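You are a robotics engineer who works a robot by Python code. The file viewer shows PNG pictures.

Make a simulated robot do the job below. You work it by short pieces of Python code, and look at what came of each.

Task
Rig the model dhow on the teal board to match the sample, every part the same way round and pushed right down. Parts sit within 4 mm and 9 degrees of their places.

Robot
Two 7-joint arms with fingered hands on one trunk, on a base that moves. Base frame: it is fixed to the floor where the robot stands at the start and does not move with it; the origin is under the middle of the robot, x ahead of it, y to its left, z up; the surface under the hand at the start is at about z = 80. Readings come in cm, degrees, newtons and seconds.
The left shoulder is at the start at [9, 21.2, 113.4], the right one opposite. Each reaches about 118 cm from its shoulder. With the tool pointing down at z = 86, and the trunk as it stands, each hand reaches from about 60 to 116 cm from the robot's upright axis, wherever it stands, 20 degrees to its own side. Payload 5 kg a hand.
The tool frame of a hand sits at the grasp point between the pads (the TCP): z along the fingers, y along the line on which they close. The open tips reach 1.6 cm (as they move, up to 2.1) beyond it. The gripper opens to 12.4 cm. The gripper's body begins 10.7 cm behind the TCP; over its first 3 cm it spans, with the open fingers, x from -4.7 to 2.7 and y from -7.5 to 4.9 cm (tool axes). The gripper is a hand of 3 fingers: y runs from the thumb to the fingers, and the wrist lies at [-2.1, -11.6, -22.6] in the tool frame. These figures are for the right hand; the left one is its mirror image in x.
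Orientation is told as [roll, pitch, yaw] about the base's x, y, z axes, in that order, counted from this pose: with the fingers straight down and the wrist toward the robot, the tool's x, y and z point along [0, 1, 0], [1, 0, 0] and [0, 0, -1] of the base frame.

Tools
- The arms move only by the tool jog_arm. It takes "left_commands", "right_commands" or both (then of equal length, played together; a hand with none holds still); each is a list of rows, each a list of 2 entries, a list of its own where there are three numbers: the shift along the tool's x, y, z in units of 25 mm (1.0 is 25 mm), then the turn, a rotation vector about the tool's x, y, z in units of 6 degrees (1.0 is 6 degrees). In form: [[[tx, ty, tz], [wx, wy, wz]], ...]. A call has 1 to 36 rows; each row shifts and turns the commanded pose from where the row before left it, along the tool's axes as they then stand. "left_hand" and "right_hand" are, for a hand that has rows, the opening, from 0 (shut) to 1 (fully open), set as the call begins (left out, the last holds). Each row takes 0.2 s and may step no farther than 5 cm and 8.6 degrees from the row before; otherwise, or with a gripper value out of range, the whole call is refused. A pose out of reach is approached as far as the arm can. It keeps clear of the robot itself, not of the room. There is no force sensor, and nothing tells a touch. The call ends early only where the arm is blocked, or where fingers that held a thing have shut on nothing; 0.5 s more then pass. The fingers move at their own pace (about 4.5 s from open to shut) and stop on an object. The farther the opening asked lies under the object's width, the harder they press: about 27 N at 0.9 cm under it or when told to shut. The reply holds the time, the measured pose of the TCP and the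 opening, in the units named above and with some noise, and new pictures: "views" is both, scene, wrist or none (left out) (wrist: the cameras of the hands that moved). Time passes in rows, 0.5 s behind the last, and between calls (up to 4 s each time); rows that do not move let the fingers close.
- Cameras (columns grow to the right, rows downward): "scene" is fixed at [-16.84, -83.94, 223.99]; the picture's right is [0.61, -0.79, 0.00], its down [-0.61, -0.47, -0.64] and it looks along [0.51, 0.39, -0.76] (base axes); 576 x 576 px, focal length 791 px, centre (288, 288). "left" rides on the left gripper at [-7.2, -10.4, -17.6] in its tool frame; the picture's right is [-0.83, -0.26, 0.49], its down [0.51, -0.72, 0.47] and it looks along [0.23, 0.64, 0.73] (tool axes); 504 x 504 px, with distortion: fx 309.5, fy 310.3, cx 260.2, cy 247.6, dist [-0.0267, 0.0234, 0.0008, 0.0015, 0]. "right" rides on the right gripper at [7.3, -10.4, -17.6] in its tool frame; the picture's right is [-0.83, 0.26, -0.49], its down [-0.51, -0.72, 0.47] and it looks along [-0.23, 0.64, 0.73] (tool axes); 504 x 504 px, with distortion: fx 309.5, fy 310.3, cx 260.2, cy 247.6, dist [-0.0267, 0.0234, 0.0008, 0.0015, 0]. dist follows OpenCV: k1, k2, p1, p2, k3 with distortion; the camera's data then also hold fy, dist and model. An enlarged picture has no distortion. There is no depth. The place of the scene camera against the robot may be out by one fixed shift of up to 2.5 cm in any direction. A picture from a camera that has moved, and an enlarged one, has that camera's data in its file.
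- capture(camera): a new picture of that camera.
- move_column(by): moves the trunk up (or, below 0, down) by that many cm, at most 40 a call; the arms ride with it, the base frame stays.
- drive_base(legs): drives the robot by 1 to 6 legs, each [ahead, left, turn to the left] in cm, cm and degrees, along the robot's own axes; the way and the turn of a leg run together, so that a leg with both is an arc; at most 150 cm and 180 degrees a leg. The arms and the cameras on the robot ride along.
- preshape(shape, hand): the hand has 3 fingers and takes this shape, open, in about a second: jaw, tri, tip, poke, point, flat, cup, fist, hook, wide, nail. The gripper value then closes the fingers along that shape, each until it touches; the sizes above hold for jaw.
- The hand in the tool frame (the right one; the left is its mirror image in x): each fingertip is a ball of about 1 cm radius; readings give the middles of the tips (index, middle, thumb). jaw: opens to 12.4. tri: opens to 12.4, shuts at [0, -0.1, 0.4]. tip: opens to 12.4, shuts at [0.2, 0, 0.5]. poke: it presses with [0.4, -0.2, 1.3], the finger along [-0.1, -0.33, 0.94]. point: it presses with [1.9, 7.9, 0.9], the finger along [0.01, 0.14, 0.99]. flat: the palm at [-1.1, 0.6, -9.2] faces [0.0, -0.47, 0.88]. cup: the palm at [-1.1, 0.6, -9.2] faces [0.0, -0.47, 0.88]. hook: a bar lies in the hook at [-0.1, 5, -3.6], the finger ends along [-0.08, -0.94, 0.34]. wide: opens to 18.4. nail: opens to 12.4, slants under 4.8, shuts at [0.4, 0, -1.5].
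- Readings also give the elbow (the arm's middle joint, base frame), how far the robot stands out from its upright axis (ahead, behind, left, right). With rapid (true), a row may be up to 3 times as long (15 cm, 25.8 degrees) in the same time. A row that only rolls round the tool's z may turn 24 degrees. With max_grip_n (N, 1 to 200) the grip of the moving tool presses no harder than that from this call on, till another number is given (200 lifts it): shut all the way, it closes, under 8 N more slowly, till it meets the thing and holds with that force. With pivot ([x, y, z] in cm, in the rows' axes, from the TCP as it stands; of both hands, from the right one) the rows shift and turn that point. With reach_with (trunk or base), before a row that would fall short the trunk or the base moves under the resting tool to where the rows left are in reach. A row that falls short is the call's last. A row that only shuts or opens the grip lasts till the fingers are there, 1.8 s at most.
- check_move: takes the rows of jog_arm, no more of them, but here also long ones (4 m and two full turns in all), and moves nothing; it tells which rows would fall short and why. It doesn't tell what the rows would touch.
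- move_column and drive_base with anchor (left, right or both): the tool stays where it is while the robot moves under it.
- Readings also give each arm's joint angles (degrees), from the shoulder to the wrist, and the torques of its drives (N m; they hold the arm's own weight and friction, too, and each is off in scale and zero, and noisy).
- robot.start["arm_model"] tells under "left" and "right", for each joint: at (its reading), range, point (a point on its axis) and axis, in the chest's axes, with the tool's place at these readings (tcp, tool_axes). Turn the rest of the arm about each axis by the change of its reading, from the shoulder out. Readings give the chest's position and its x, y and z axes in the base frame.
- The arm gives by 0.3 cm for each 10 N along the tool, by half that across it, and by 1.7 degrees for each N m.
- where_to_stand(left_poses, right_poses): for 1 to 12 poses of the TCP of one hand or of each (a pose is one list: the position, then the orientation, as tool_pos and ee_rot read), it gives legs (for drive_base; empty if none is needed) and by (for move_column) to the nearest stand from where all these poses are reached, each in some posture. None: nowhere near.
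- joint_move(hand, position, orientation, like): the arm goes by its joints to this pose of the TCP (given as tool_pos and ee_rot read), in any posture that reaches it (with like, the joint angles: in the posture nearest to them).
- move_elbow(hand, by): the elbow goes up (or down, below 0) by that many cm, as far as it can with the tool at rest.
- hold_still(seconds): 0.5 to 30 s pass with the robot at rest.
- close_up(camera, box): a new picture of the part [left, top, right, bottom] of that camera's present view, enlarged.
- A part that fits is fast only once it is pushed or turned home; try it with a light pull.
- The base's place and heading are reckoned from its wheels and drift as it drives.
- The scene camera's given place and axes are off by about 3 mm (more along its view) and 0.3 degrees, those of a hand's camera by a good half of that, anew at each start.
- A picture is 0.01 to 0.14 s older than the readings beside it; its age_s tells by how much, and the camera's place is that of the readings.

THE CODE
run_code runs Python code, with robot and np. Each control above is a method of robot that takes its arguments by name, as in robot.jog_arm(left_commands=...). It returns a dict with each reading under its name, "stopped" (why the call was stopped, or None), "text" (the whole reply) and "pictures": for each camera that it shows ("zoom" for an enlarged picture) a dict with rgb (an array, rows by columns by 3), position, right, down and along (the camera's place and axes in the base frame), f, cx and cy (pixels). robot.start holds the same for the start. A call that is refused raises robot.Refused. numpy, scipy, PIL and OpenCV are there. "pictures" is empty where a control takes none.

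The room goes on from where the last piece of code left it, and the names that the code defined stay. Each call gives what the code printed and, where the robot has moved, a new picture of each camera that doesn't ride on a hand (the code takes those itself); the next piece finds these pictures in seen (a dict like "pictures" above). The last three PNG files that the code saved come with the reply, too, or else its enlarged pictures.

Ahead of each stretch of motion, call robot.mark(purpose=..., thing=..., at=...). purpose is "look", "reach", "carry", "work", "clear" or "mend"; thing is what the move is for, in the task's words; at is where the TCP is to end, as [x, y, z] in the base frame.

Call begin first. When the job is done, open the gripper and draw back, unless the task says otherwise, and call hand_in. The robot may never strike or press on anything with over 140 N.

Request:
begin()

```text
The code runs in /workdir/runs/start0.
clock: 0.0
left_tool_pos: [85.51, 3.75, 105.31]
left_ee_rot: [-0.1, 0.0, 0.0]
left_width: 12.34
left_shape: jaw
left_fingertips: [[-1.02, 7.02, 0.4], [1.66, 7.08, 0.52], [0.0, -7.24, 0.18]]
left_joint angles: [92.4, -2.7, -15.7, 93.6, 3.6, -115.2, 17.1]
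left_joint torques: [48.14, 1.98, 5.29, 8.96, -0.84, 1.89, -0.42]
left_elbow: [51.71, 18.09, 91.51]
right_tool_pos: [63.35, -57.04, 116.33]
right_ee_rot: [-0.1, 0.0, -0.1]
right_width: 12.36
right_shape: jaw
right_fingertips: [[0.94, 7.11, 0.41], [-1.63, 7.23, 0.52], [0.03, -7.19, 0.19]]
right_joint angles: [38.5, 98.9, 19.4, 103.6, 94.3, -75.6, 16.9]
right_joint torques: [11.91, 31.23, 10.61, -3.86, -0.5, 2.07, -0.03]
right_elbow: [11.86, -68.38, 122.0]
trunk travel left (down, up): [-32.6, 23.8]
robot x, y, heading: [-0.11, 0.23, -0.3]
stands out: [95.1, 28.9, 28.1, 76.1]
chest position: [7.51, -0.02, 114.61]
chest axes: [[0.8314, 0.0, -0.5557], [0.0, 1.0, 0.0], [0.5557, 0.0, 0.8314]]
at 0 s; pictures: scene
```

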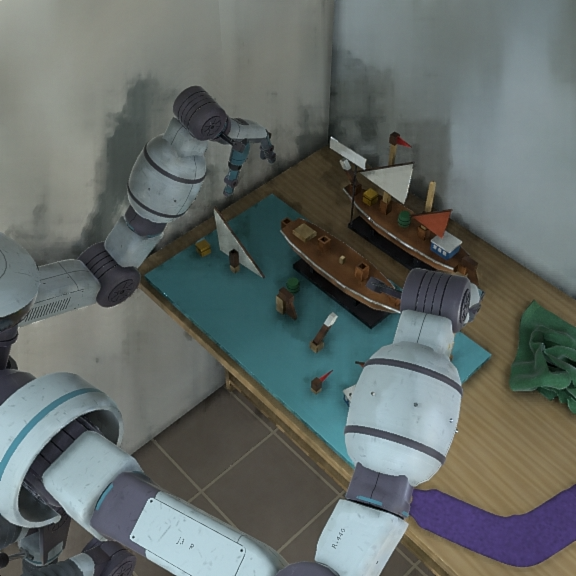

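```python
from PIL import Image
import json
print(robot.start.keys())
print(json.dumps(robot.start["arm_model"],default=lambda o:o.tolist()))
def save(p,name,scale=1):
    im=Image.fromarray(p['rgb'])
    if scale!=1: im=im.resize((int(im.width*scale),int(im.height*scale)),Image.LANCZOS)
    im.save(name)
def meta(p): return {k:v for k,v in p.items() if k!='rgb'}
z1=robot.close_up(camera='scene',box=[320,120,490,290])['pictures']['zoom']; print(meta(z1),z1['rgb'].shape)
z2=robot.close_up(camera='scene',box=[180,180,410,410])['pictures']['zoom']
save(z1,'a.png',1.6);save(z2,'b.png',1.6)
l0=robot.capture(camera='left')['pictures']['left'];r0=robot.capture(camera='right')['pictures']['right']
print(meta(l0),meta(r0))
Image.fromarray(np.hstack([l0['rgb'],r0['rgb']])).save('c.png')
```

```text
dict_keys(['stopped', 'text', 'clock', 'left_tool_pos', 'left_ee_rot', 'left_width', 'left_shape', 'left_fingertips', 'left_joint angles', 'left_joint torques', 'left_elbow', 'right_tool_pos', 'right_ee_rot', 'right_width', 'right_shape', 'right_fingertips', 'right_joint angles', 'right_joint torques', 'right_elbow', 'trunk travel left (down, up)', 'robot x, y, heading', 'stands out', 'chest position', 'chest axes', 'pictures', 'arm_model'])
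{"left": {"at": [92.4, -2.7, -15.66, 93.62, 3.63, -115.17, 17.1], "range": [[-66.0, 170.0], [-23.0, 147.0], [-147.0, 147.0], [2.0, 144.0], [-164.0, 164.0], [-115.0, 115.0], [-172.0, 172.0]], "point": [[2.0, 12.79, 0.0], [2.0, 21.17, 0.0], [16.32, 20.5, 0.6], [49.55, 17.95, 5.45], [51.48, 13.96, 19.34], [48.0, 5.97, 48.08], [53.19, 5.97, 46.27]], "axis": [[0.0, -1.0, 0.0], [-0.0419, 0.0, 0.9991], [-0.998, 0.0471, -0.0418], [-0.034, -0.9618, -0.2716], [0.116, 0.2662, -0.9569], [-0.0968, -0.9558, -0.2776], [-0.944, -0.0002, 0.3299]], "slides": [false, false, false, false, false, false, false], "tcp": [70.15, 3.84, 35.76], "tool_axes": [[-0.0002, 1.0, 0.0], [0.8316, 0.0002, 0.5554], [0.5554, 0.0001, -0.8316]]}, "right": {"at": [38.5, 98.85, 19.44, 103.57, 94.34, -75.55, 16.95], "range": [[-66.0, 170.0], [-23.0, 147.0], [-147.0, 147.0], [2.0, 144.0], [-164.0, 164.0], [-115.0, 115.0], [-172.0, 172.0]], "point": [[2.0, -12.8, 0.0], [2.0, -21.17, 0.0], [0.62, -35.35, 1.73], [-0.67, -68.26, 8.79], [7.09, -67.69, 21.13], [23.32, -59.23, 44.93], [28.52, -59.23, 43.12]], "axis": [[0.0, -1.0, 0.0], [-0.7826, 0.0, -0.6226], [-0.0958, -0.9881, 0.1204], [-0.8406, 0.1451, 0.5219], [0.5407, 0.2817, 0.7926], [0.0955, -0.9567, 0.2749], [0.9442, -0.0004, -0.3293]], "slides": [false, false, false, false, false, false, false], "tcp": [45.49, -57.1, 32.62], "tool_axes": [[0.0005, 1.0, 0.0003], [0.8312, -0.0006, 0.5559], [0.5559, 0.0, -0.8312]]}}
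{'position': array([-16.84, -83.94, 223.99]), 'right': array([ 0.6083, -0.7937,  0.    ]), 'down': array([-0.6067, -0.465 , -0.6447]), 'along': array([ 0.5117,  0.3922, -0.7644]), 'f': 2681.0, 'cx': -108.4, 'cy': 569.2, 'age_s': 0.085} (576, 576, 3)
{'position': array([ 75.05,  -3.43, 123.01]), 'right': array([-0.2629, -0.8292, -0.4932]), 'down': array([-0.7218,  0.5082, -0.4698]), 'along': array([ 0.6403,  0.2324, -0.7322]), 'f': 309.5, 'cx': 260.2, 'cy': 247.6, 'fy': 310.3, 'dist': array([-0.0267,  0.0234,  0.0008,  0.0015,  0.    ]), 'model': 'radial', 'age_s': 0.032} {'position': array([ 52.81, -49.89, 134.06]), 'right': array([ 0.2607, -0.8301,  0.493 ]), 'down': array([-0.7217, -0.5068, -0.4715]), 'along': array([ 0.6413, -0.2328, -0.7312]), 'f': 309.5, 'cx': 260.2, 'cy': 247.6, 'fy': 310.3, 'dist': array([-0.0267,  0.0234,  0.0008,  0.0015,  0.    ]), 'model': 'radial', 'age_s': 0.036}
at 0 s; pictures: a.png, b.png, c.png
```

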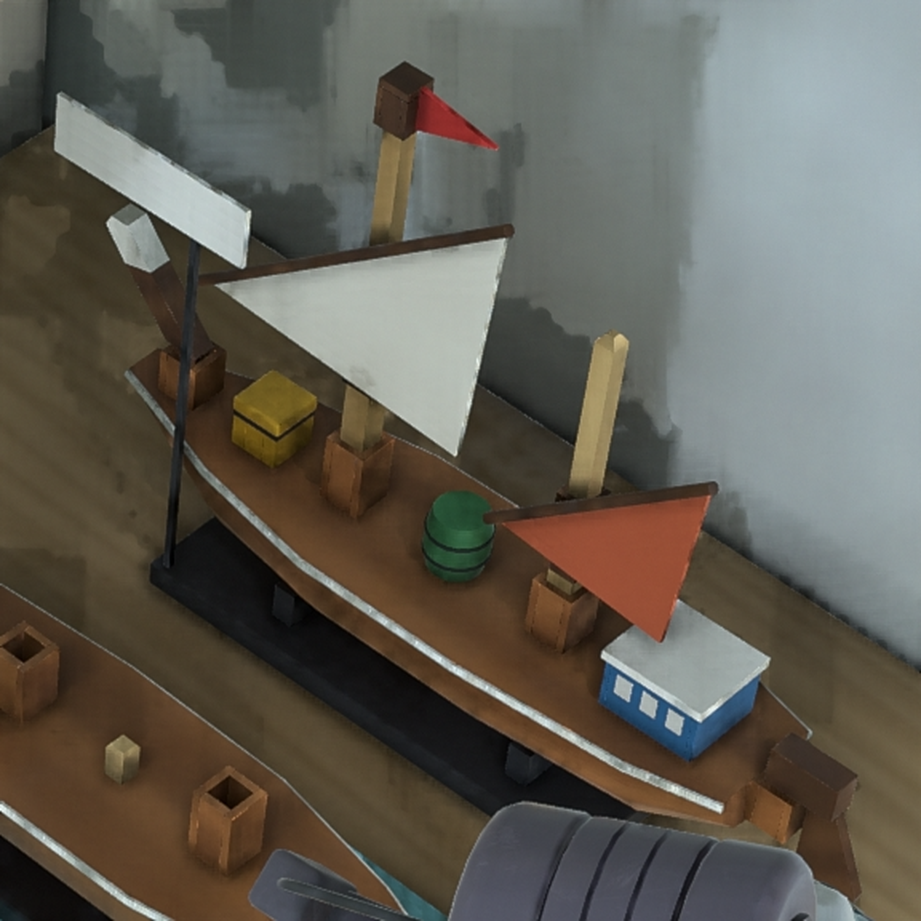

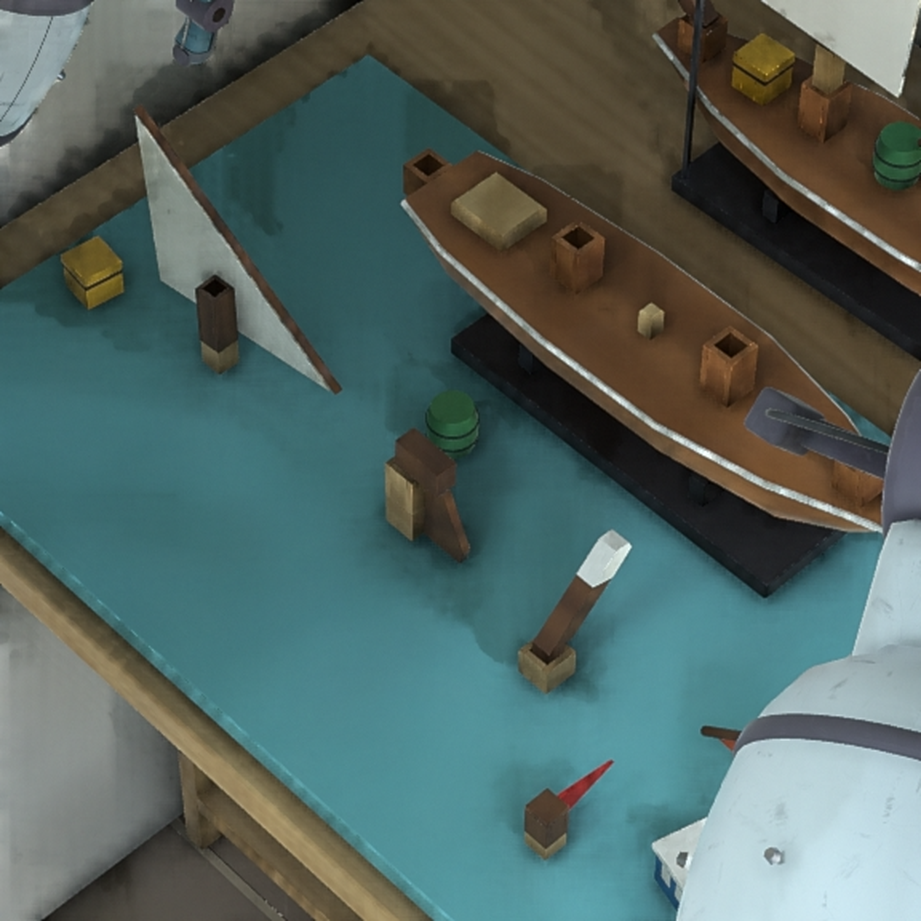

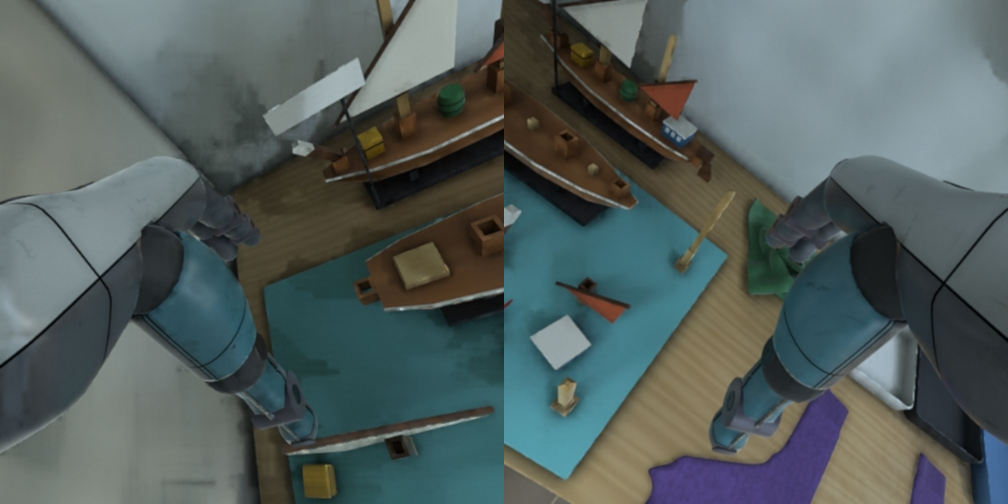

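```python
def zoom(cam,box):
    p=robot.close_up(camera=cam,box=list(map(int,box)))['pictures']['zoom']; p['cam']=cam; return p
def mosaic(ps,name,cols=2,size=None):
    ims=[Image.fromarray(p['rgb']) if isinstance(p,dict) else (Image.fromarray(p) if isinstance(p,np.ndarray) else p) for p in ps]
    if size: ims=[i.resize((size,int(size*i.height/i.width)),Image.LANCZOS) for i in ims]
    w=max(i.width for i in ims);h=max(i.height for i in ims)
    rows=(len(ims)+cols-1)//cols
    M=Image.new('RGB',(w*min(cols,len(ims)),h*rows))
    for k,i in enumerate(ims): M.paste(i,((k%cols)*w,(k//cols)*h))
    M.save(name)
ra=zoom('right',[0,260,170,430]);rb=zoom('right',[140,170,260,290]);rc=zoom('right',[0,90,150,240]);rd=zoom('right',[110,60,240,190])
mosaic([ra,rb,rc,rd],'a.png')
la=zoom('left',[340,190,504,354]);lb=zoom('left',[280,284,500,504]);lc=zoom('left',[280,70,420,210]);ld=zoom('left',[364,0,504,140])
mosaic([la,lb,lc,ld],'b.png')
print(meta(ra),ra['rgb'].shape)
```

```text
{'position': array([ 52.81, -49.89, 134.06]), 'right': array([ 0.2607, -0.8301,  0.493 ]), 'down': array([-0.7217, -0.5068, -0.4715]), 'along': array([ 0.6413, -0.2328, -0.7312]), 'f': 903.7, 'cx': 768.2, 'cy': -33.7, 'age_s': 0.036, 'cam': 'right'} (504, 504, 3)
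at 0 s; pictures: a.png, b.png
```

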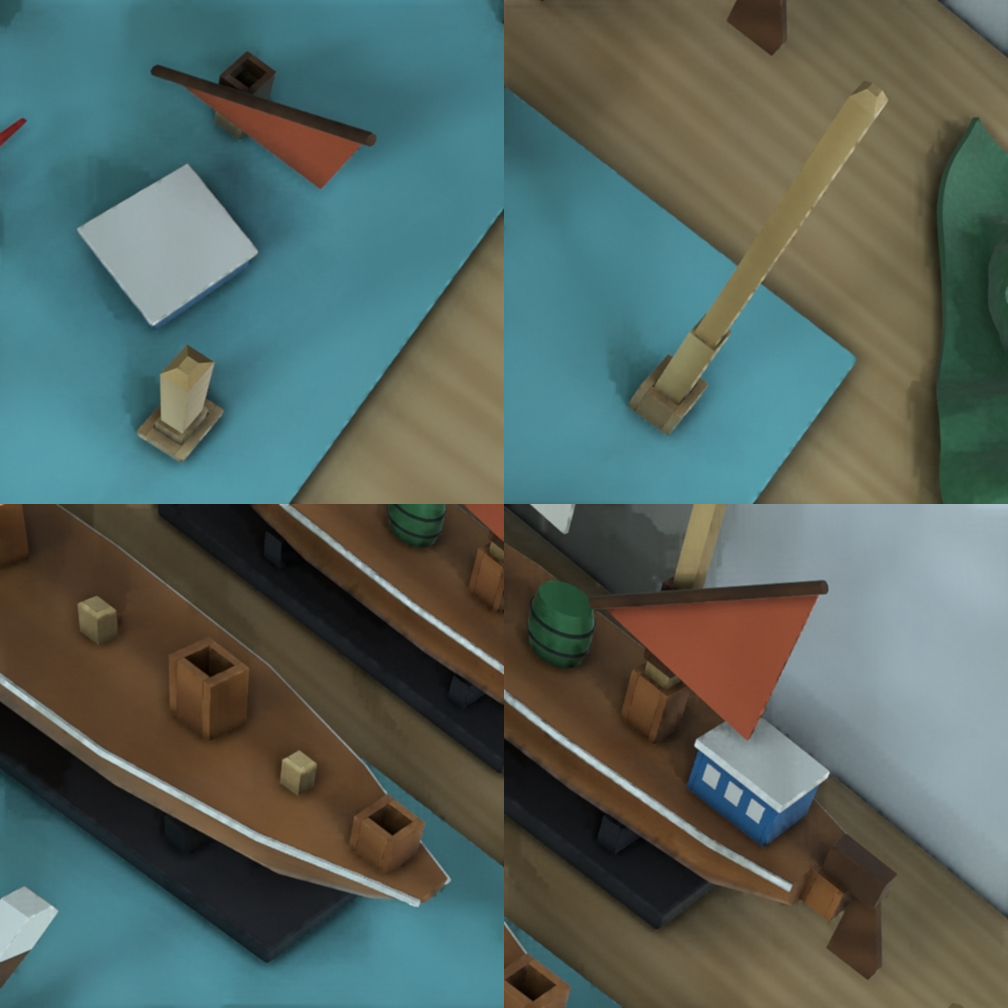

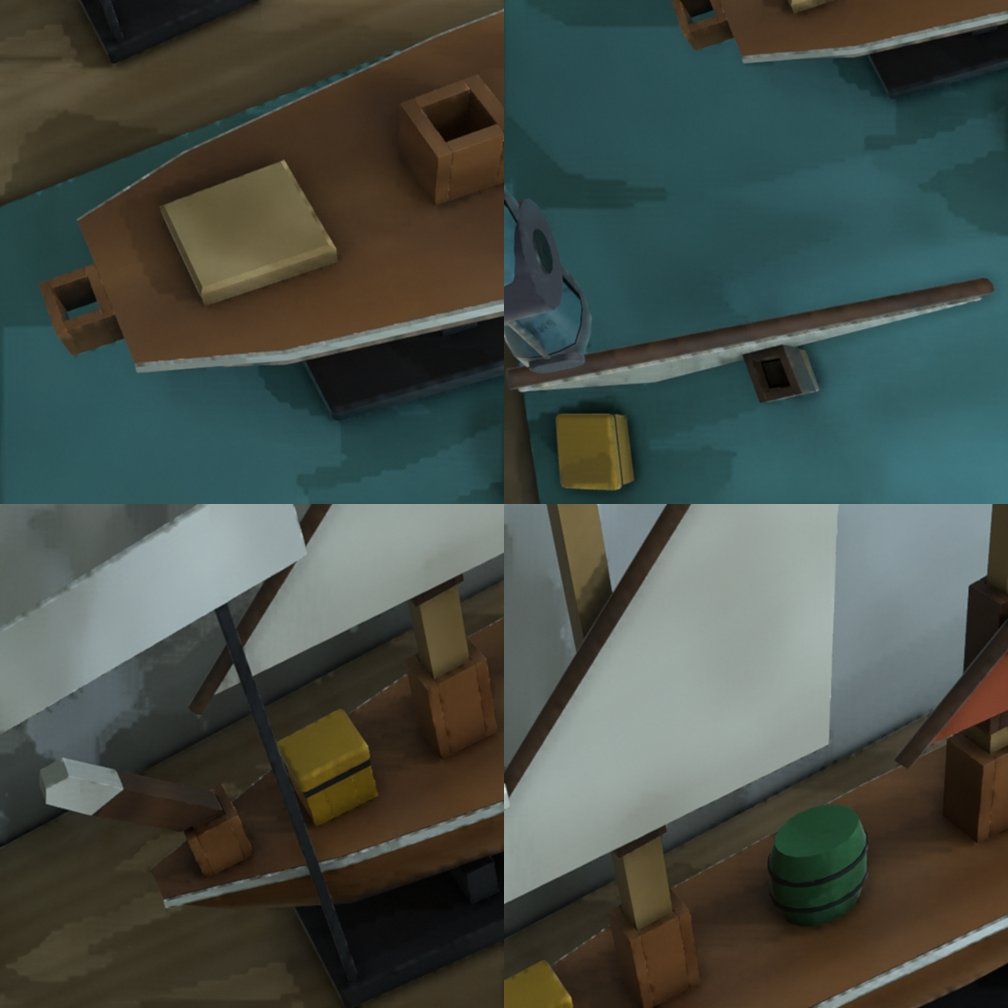

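```python
import cv2
from PIL import ImageDraw
from scipy.spatial.transform import Rotation as Rot
from scipy.optimize import least_squares
np.set_printoptions(precision=2,suppress=True,linewidth=160)
def Rcam(p):
    R=np.array([p['right'],p['down'],p['along']],float)
    u,s,vt=np.linalg.svd(R); return u@vt
def proj(p,X):
    X=np.atleast_2d(np.array(X,float)); c=(X-p['position'])@Rcam(p).T
    x=c[:,0]/c[:,2];y=c[:,1]/c[:,2]
    if 'dist' in p and p['dist'] is not None:
        k1,k2,p1,p2,k3=p['dist'];r2=x*x+y*y;k=1+k1*r2+k2*r2*r2+k3*r2**3
        x,y=x*k+2*p1*x*y+p2*(r2+2*x*x),y*k+p1*(r2+2*y*y)+2*p2*x*y
    return np.c_[p['f']*x+p['cx'],p.get('fy',p['f'])*y+p['cy']]
def ray(p,uv):
    u,v=uv
    if 'dist' in p and p['dist'] is not None:
        K=np.array([[p['f'],0,p['cx']],[0,p['fy'],p['cy']],[0,0,1]])
        x,y=cv2.undistortPoints(np.array([[[u,v]]],float),K,np.array(p['dist']))[0,0]
    else: x=(u-p['cx'])/p['f'];y=(v-p['cy'])/p['f']
    d=Rcam(p).T@np.array([x,y,1]);return np.array(p['position'],float),d/np.linalg.norm(d)
def onz(p,uv,z):
    o,d=ray(p,uv);return o+d*(z-o[2])/d[2]
def tri(*obs):
    A=np.zeros((3,3));b=np.zeros(3)
    rs=[ray(p,uv) for p,uv in obs]
    for o,d in rs:
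        M=np.eye(3)-np.outer(d,d);A+=M;b+=M@o
    X=np.linalg.solve(A,b)
    return X,[round(float(np.linalg.norm(np.cross(X-o,d))),2) for o,d in rs]
def grid(p,step=50,gamma=0.8):
    a=(255*(p['rgb']/255.)**gamma).astype(np.uint8)
    im=Image.fromarray(a);d=ImageDraw.Draw(im)
    for x in range(0,im.width,step):
        d.line([(x,0),(x,6)],fill=(255,255,0));d.text((x+2,6),str(x),fill=(255,255,0))
    for y in range(step,im.height,step):
        d.line([(0,y),(6,y)],fill=(255,255,0));d.text((8,y-4),str(y),fill=(255,255,0))
    return im
S={}
for k,(cx,cy) in dict(stern=(310,240),bow=(370,275),wsail=(232,245),rud=(305,315),flag=(340,380),s_bow=(370,185),s_main=(395,170),s_miz=(435,225),s_stern=(455,255)).items():
    S[k]=zoom('scene',[cx-48,cy-48,cx+48,cy+48])
mosaic([grid(S[k]) for k in ['stern','bow','wsail','rud']],'a.png')
mosaic([grid(S[k]) for k in ['flag','s_bow','s_miz','s_stern']],'b.png')
```

```text
at 0 s; pictures: a.png, b.png
```

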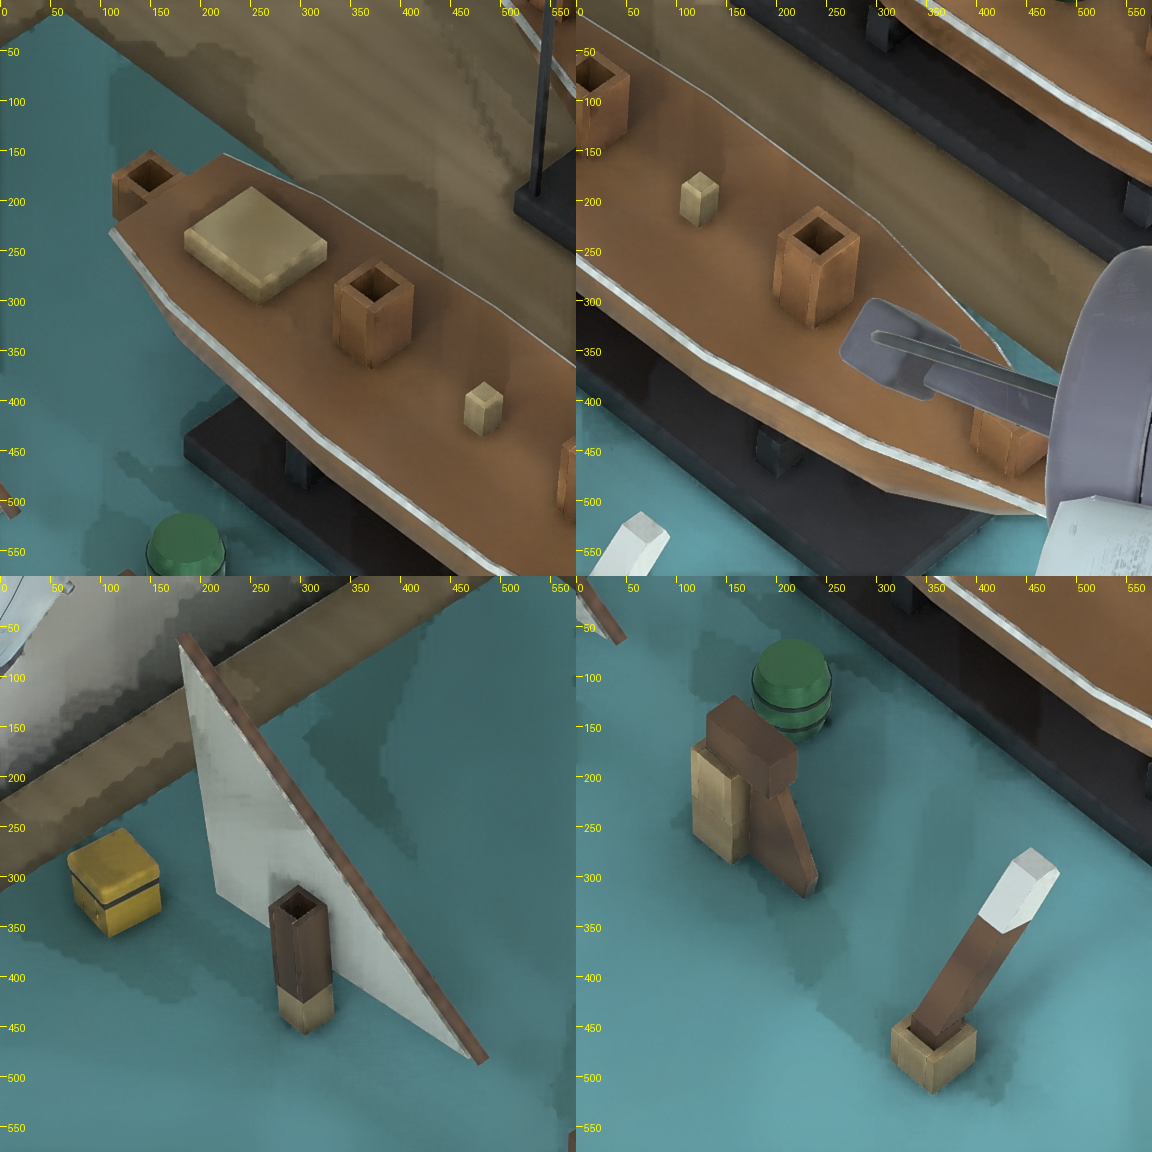

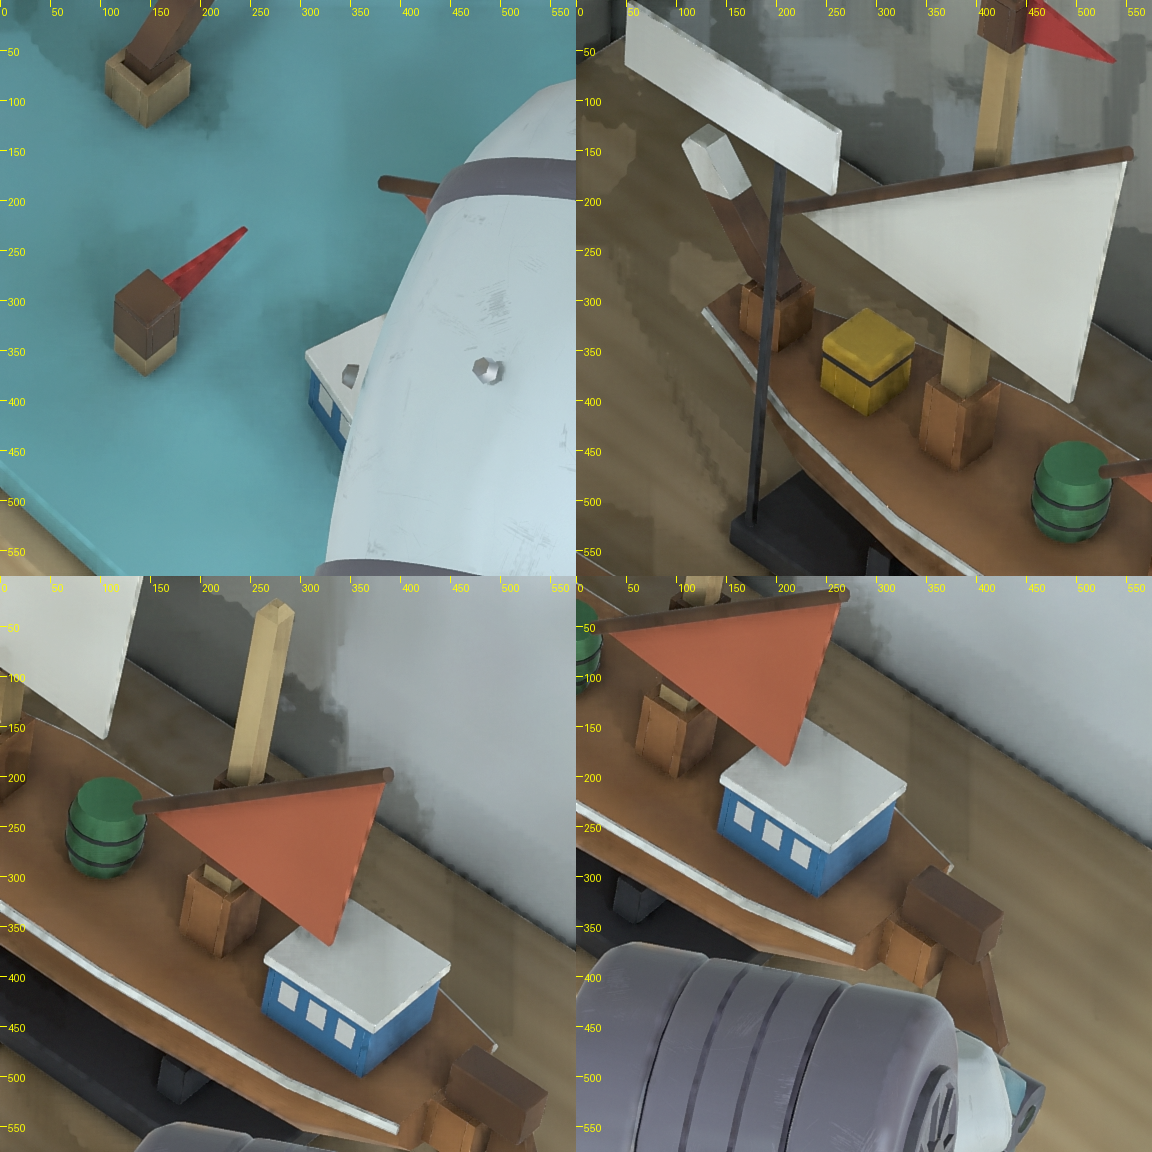

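```python
L0={};R0={}
for k,(cx,cy,h) in dict(stern=(400,275,55),miz=(462,245,42),wsail=(440,440,62),crate=(320,460,44),s_bow=(350,150,60),s_main=(440,85,60)).items():
    L0[k]=zoom('left',[cx-h,cy-h,cx+h,cy+h])
for k,(cx,cy,h) in dict(main=(50,135,48),bow=(100,175,45),mast=(200,232,50),rsail=(88,305,45),cabin=(60,365,56),s_bow=(70,50,50),s_miz=(160,85,55),s_stern=(180,145,45)).items():
    R0[k]=zoom('right',[cx-h,cy-h,cx+h,cy+h])
mosaic([grid(L0[k],gamma=.65) for k in ['stern','miz','wsail','crate']],'a.png')
mosaic([grid(R0[k],gamma=.65) for k in ['main','bow','mast','rsail']],'b.png')
mosaic([grid(R0['cabin']),grid(R0['s_bow'],gamma=.6),grid(L0['s_bow'],gamma=.6),grid(R0['s_miz'],gamma=.6)],'c.png')
```

```text
at 0 s; pictures: a.png, b.png, c.png
```

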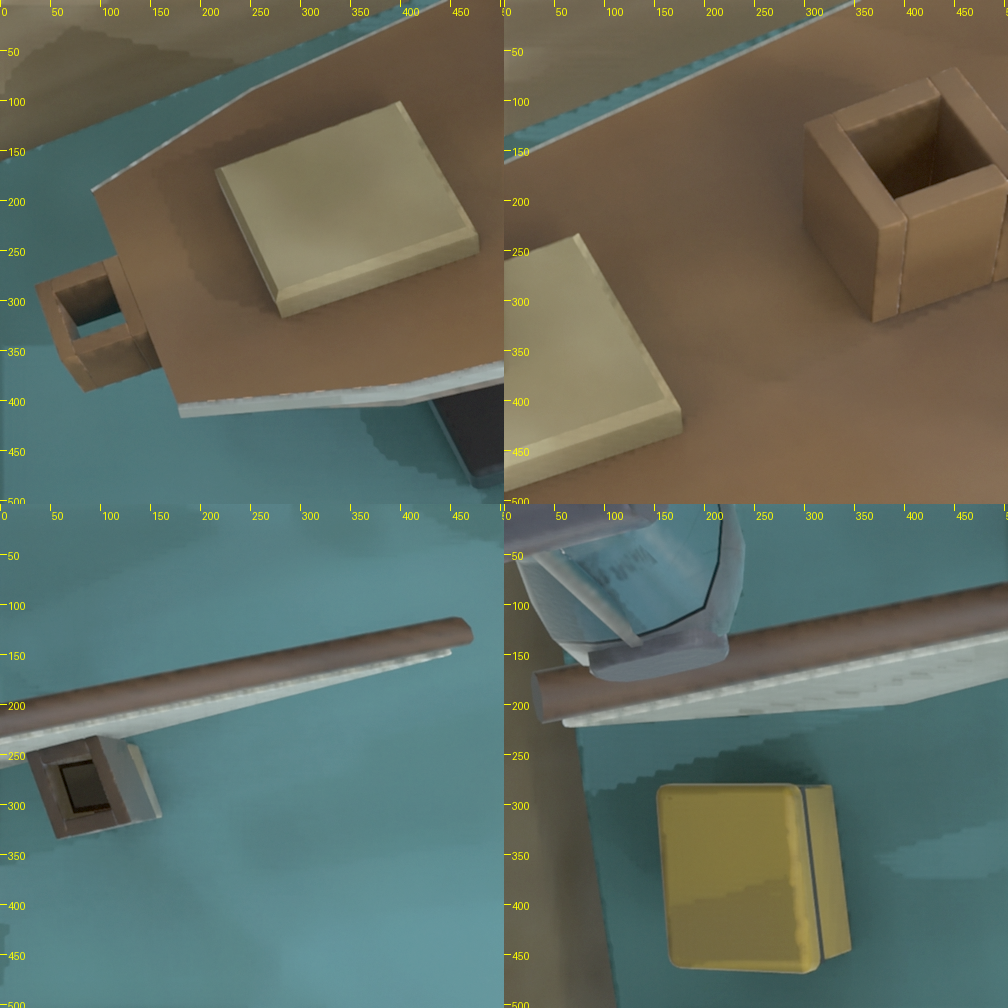

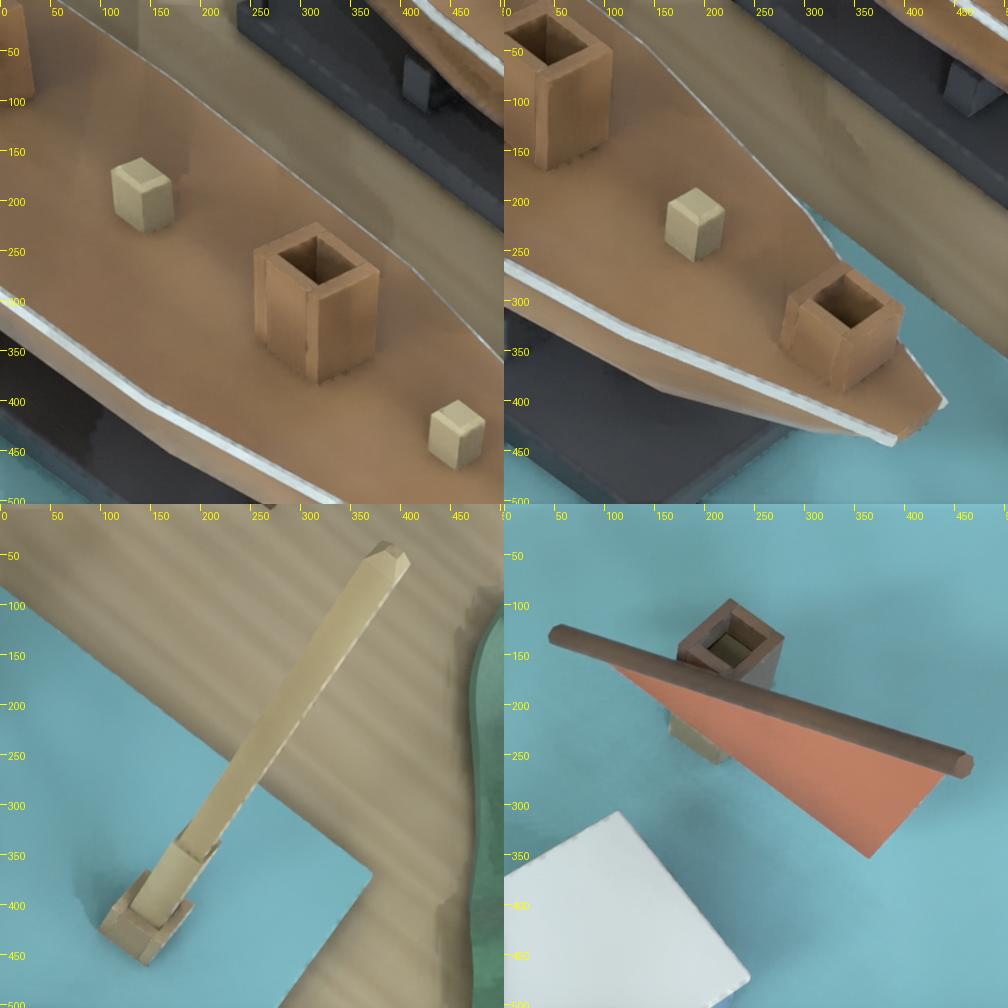

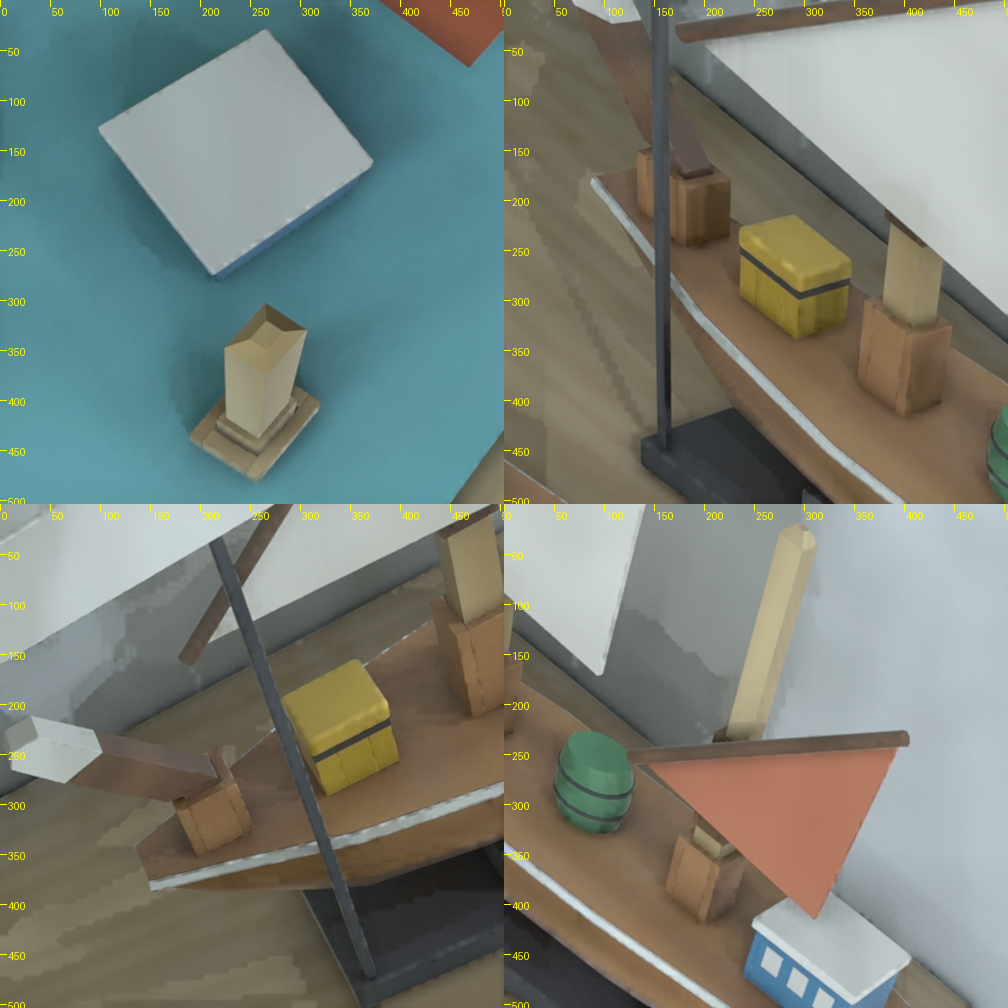

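```python
for d,c in ((S,'scene'),(L0,'left'),(R0,'right')):
    for p in d.values(): p['cam']=c
l0['cam']='left';r0['cam']='right'
corr={
'pl++':[(S['stern'],(251,187)),(L0['stern'],(216,171))],
'pl+-':[(S['stern'],(327,242)),(L0['stern'],(401,102))],
'pl--b':[(S['stern'],(260,306)),(L0['stern'],(478,251))],
'pl-+b':[(S['stern'],(185,251)),(L0['stern'],(282,317))],
'tr+':[(S['stern'],(223,154)),(L0['stern'],(92,190))],
'tr-':[(S['stern'],(110,232)),(L0['stern'],(179,407))],
'mz++':[(S['stern'],(380,261)),(L0['miz'],(301,123))],
'mz+-':[(S['stern'],(414,285)),(L0['miz'],(451,68))],
'mz-+':[(S['stern'],(334,283)),(L0['miz'],(376,229))],
'wyard':[(S['wsail'],(483,485)),(L0['wsail'],(470,127))],
'ws++':[(S['wsail'],(298,309)),(L0['wsail'],(27,248))],
'ws+-':[(S['wsail'],(327,328)),(L0['wsail'],(99,232))],
'ws--':[(S['wsail'],(298,352)),(L0['wsail'],(132,320))],
'ws-+':[(S['wsail'],(269,331)),(L0['wsail'],(57,334))],
'mn++':[(S['bow'],(242,207)),(R0['main'],(316,223))],
'mn+-':[(S['bow'],(283,236)),(R0['main'],(379,269))],
'mn--':[(S['bow'],(241,263)),(R0['main'],(318,293))],
'mn-+':[(S['bow'],(201,234)),(R0['main'],(254,246))],
'mn--b':[(S['bow'],(237,329)),(R0['main'],(318,385))],
'bpeg':[(S['bow'],(124,182)),(R0['main'],(141,170))],
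's_rs':[(S['s_miz'],(330,369)),(R0['s_miz'],(312,415))],
's_ws':[(S['s_miz'],(104,163)),(R0['s_miz'],(96,171))],
's_mztop':[(S['s_miz'],(276,27)),(R0['s_miz'],(294,24))],
's_ryard':[(S['s_miz'],(388,199)),(R0['s_miz'],(401,234))],
's_pole':[(S['s_bow'],(176,520)),(R0['s_bow'],(161,446)),(L0['s_bow'],(368,472))],
's_bowc':[(S['s_bow'],(127,311)),(R0['s_bow'],(88,180)),(L0['s_bow'],(150,380))],
'ryard':[(S['flag'],(381,182)),(R0['rsail'],(49,130))],
'roof':[(S['flag'],(306,352)),(R0['cabin'],(99,128))],
}
CAL={'scene':np.zeros(6),'left':np.zeros(6),'right':np.zeros(6)}
def adj(p,c=None):
    c=CAL[p['cam']] if c is None else c
    q=dict(p);R=Rcam(p)
    q['position']=np.array(p['position'])+R.T@c[:3]
    R2=Rot.from_rotvec(np.radians(c[3:])).as_matrix()@R
    q['right'],q['down'],q['along']=R2
    return q
keys=list(corr)
X0=np.array([tri(*corr[k])[0] for k in keys])
def res(v):
    C={'scene':v[:6],'left':v[6:12],'right':v[12:18]};X=v[18:].reshape(-1,3);r=[]
    for k,x in zip(keys,X):
        for p,uv in corr[k]: r+=list((proj(adj(p,C[p['cam']]),x)[0]-uv)/1.5)
    r+=list(v[:3]/1.5)+list(v[3:6]/0.25)+list(v[6:9]/.15)+list(v[9:12]/.15)+list(v[12:15]/.15)+list(v[15:18]/.15)
    return np.array(r)
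sol=least_squares(res,np.r_[np.zeros(18),X0.ravel()])
print(sol.x[:18].reshape(3,6),np.sqrt(np.mean(sol.fun**2)))
for k,x in zip(keys,sol.x[18:].reshape(-1,3)): print(k,x)
CAL={'scene':sol.x[:6],'left':sol.x[6:12],'right':sol.x[12:18]}
```

```text
[[ 1.22 -0.07 -1.21 -0.08 -0.1  -0.17]
 [ 0.03  0.   -0.01  0.02 -0.04  0.13]
 [-0.03 -0.03 -0.   -0.01  0.03 -0.08]] 0.4445103090361833
pl++ [92.22 -7.11 90.46]
pl+- [ 91.54 -11.33  90.47]
pl--b [ 87.99 -10.73  89.46]
pl-+b [88.69 -6.52 89.36]
tr+ [93.98 -4.46 89.36]
tr- [87.91 -3.46 89.23]
mz++ [ 90.48 -14.58  92.32]
mz+- [ 89.94 -16.55  92.67]
mz-+ [ 88.13 -14.08  92.74]
wyard [76.87 -7.17 84.67]
ws++ [77.55  2.63 87.79]
ws+- [77.33  0.96 87.97]
ws-- [75.7   1.18 87.86]
ws-+ [75.92  2.82 87.8 ]
mn++ [ 88.05 -26.45  93.4 ]
mn+- [ 88.15 -28.29  92.96]
mn-- [ 86.25 -27.72  92.81]
mn-+ [ 86.06 -26.    93.4 ]
mn--b [ 86.36 -27.76  88.87]
bpeg [ 87.98 -21.28  91.43]
s_rs [105.72 -36.84  92.7 ]
s_ws [107.55 -25.14  95.48]
s_mztop [108.04 -30.96 105.47]
s_ryard [105.54 -37.7  102.48]
s_pole [107.12 -11.33  80.83]
s_bowc [110.53  -6.08  87.69]
ryard [ 69.45 -37.86  85.24]
roof [ 61.95 -39.81  85.22]
at 0 s; pictures: none, as the robot has not moved
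```

```python
s0=robot.start['pictures']['scene'];s0['cam']='scene'
def T(*obs): return tri(*[(adj(p),uv) for p,uv in obs])
def Z(p,uv,z): return onz(adj(p),uv,z)
def zat(p,uv,xy):
    o,d=ray(adj(p),uv);t=np.dot(np.array(xy)[:2]-o[:2],d[:2])/np.dot(d[:2],d[:2]);return o+t*d
print('crate b--',T((S['wsail'],(110,362)),(L0['crate'],(348,446))))
print('crate b+-',T((S['wsail'],(161,333)),(L0['crate'],(328,282))))
print('crate top',T((S['wsail'],(113,281)),(L0['crate'],(229,372))))
print('wholder --b',T((S['wsail'],(305,459)),(L0['wsail'],(162,313))))
print('wsail top',T((S['wsail'],(180,70)),(L0['crate'],(60,221))))
print('wyard top',T((S['wsail'],(184,61)),(L0['crate'],(35,192))))
print('wsail clew',T((S['wsail'],(217,317)),(L0['crate'],(400,201))))
print('wsail tack',T((S['wsail'],(469,482)),(L0['wsail'],(450,151))))
print('rud sock -+',T((S['stern'],(112,175)),(L0['stern'],(70,357))),'++',T((S['stern'],(152,150)),(L0['stern'],(36,285))))
print('wall',Z(s0,(140,445),0),Z(s0,(225,385),0),'table corner',Z(s0,(328,149),79.5),Z(s0,(576,318),79.5),Z(s0,(135,272),79.5),Z(s0,(470,576),79.5))
print('board',[Z(s0,uv,80) for uv in [(272,194),(144,275),(492,355)]],Z(r0,(223,255),80),Z(r0,(63,478),80))
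print('barrel top',Z(S['rud'],(215,88),83.3),'rudder holder',[Z(S['rud'],uv,80) for uv in [(118,257),(156,289)]],'blade',Z(S['rud'],(230,322),80))
print('stem holder',[Z(S['rud'],uv,80) for uv in [(316,484),(357,518),(399,486)]])
print('flag holder',[Z(S['flag'],uv,80) for uv in [(115,351),(146,377),(177,352)]])
print('main mast holder',[Z(R0['mast'],uv,80) for uv in [(99,427),(147,463)]])
print('miz holder top',[Z(R0['cabin'],uv,82) for uv in [(190,438),(256,482),(320,403)]])
print('roof',[Z(R0['cabin'],uv,83.5) for uv in [(99,128),(266,29),(374,161),(213,275)]])
print('red sleeve top',[Z(R0['rsail'],uv,87.9) for uv in [(226,95),(281,133),(174,146)]],'holder',[Z(R0['rsail'],uv,80) for uv in [(165,226),(215,261)]])
print('main sock',[Z(S['bow'],uv,92.7) for uv in [(242,207),(283,236),(241,263),(201,234)]])
print('main sockR',[Z(R0['main'],uv,92.7) for uv in [(316,223),(379,269),(318,293),(254,246)]])
print('pegs',Z(R0['main'],(141,170),91),Z(R0['bow'],(191,202),91),'bow sock',Z(R0['bow'],(345,301),91.6))
```

```text
crate b-- (array([74.99, 11.04, 81.38]), [0.05, 0.05])
crate b+- (array([77.44, 10.34, 81.45]), [0.01, 0.01])
crate top (array([76.54, 11.82, 84.36]), [0.02, 0.02])
wholder --b (array([75.75,  1.26, 81.4 ]), [0.02, 0.02])
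wsail top (array([78.23,  8.54, 96.89]), [0.02, 0.02])
wyard top (array([78.66,  8.73, 96.95]), [0.05, 0.05])
wsail clew (array([78.09,  7.72, 83.58]), [0.03, 0.03])
wsail tack (array([76.63, -6.56, 84.62]), [0.04, 0.04])
rud sock -+ (array([89.99, -1.88, 89.78]), [0.03, 0.03]) ++ (array([92.37, -2.03, 89.37]), [0.02, 0.02])
wall [53.9  27.84  0.  ] [87.66 20.94  0.  ] table corner [128.96  11.39  79.5 ] [114.51 -69.79  79.5 ] [62.56 22.16 79.5 ] [ 46.19 -79.49  79.5 ]
board [array([104.37,  12.25,  80.  ]), array([62.91, 19.37, 80.  ]), array([ 92.83, -59.28,  80.  ])] [ 92.79 -59.59  80.  ] [ 50.37 -52.79  80.  ]
barrel top [ 80.85 -12.45  83.3 ] rudder holder [array([ 73.88, -12.98,  80.  ]), array([ 73.51, -15.13,  80.  ])] blade [ 73.96 -18.4   80.  ]
stem holder [array([ 69.75, -25.6 ,  80.  ]), array([ 69.42, -27.75,  80.  ]), array([ 71.57, -28.14,  80.  ])]
flag holder [array([ 60.75, -32.6 ,  80.  ]), array([ 60.54, -34.14,  80.  ]), array([ 62.07, -34.41,  80.  ])]
main mast holder [array([ 83.85, -50.99,  80.  ]), array([ 83.48, -53.25,  80.  ])]
miz holder top [array([ 56.25, -46.44,  82.  ]), array([ 55.85, -48.65,  82.  ]), array([ 58.18, -49.  ,  82.  ])]
roof [array([ 62.27, -39.46,  83.5 ]), array([ 66.72, -41.45,  83.5 ]), array([ 64.5 , -46.48,  83.5 ]), array([ 59.95, -44.51,  83.5 ])]
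red sleeve top [array([ 71.27, -41.17,  87.9 ]), array([ 71.03, -42.8 ,  87.9 ]), array([ 69.52, -40.97,  87.9 ])] holder [array([ 70.23, -40.62,  80.  ]), array([ 69.96, -42.28,  80.  ])]
main sock [array([ 88.63, -26.14,  92.7 ]), array([ 88.35, -28.18,  92.7 ]), array([ 86.28, -27.68,  92.7 ]), array([ 86.58, -25.68,  92.7 ])]
main sockR [array([ 88.63, -26.05,  92.7 ]), array([ 88.37, -28.15,  92.7 ]), array([ 86.37, -27.66,  92.7 ]), array([ 86.65, -25.58,  92.7 ])]
pegs [ 88.32 -21.    91.  ] [ 86.47 -31.94  91.  ] bow sock [ 85.75 -36.99  91.6 ]
at 0 s; pictures: none, as the robot has not moved
```

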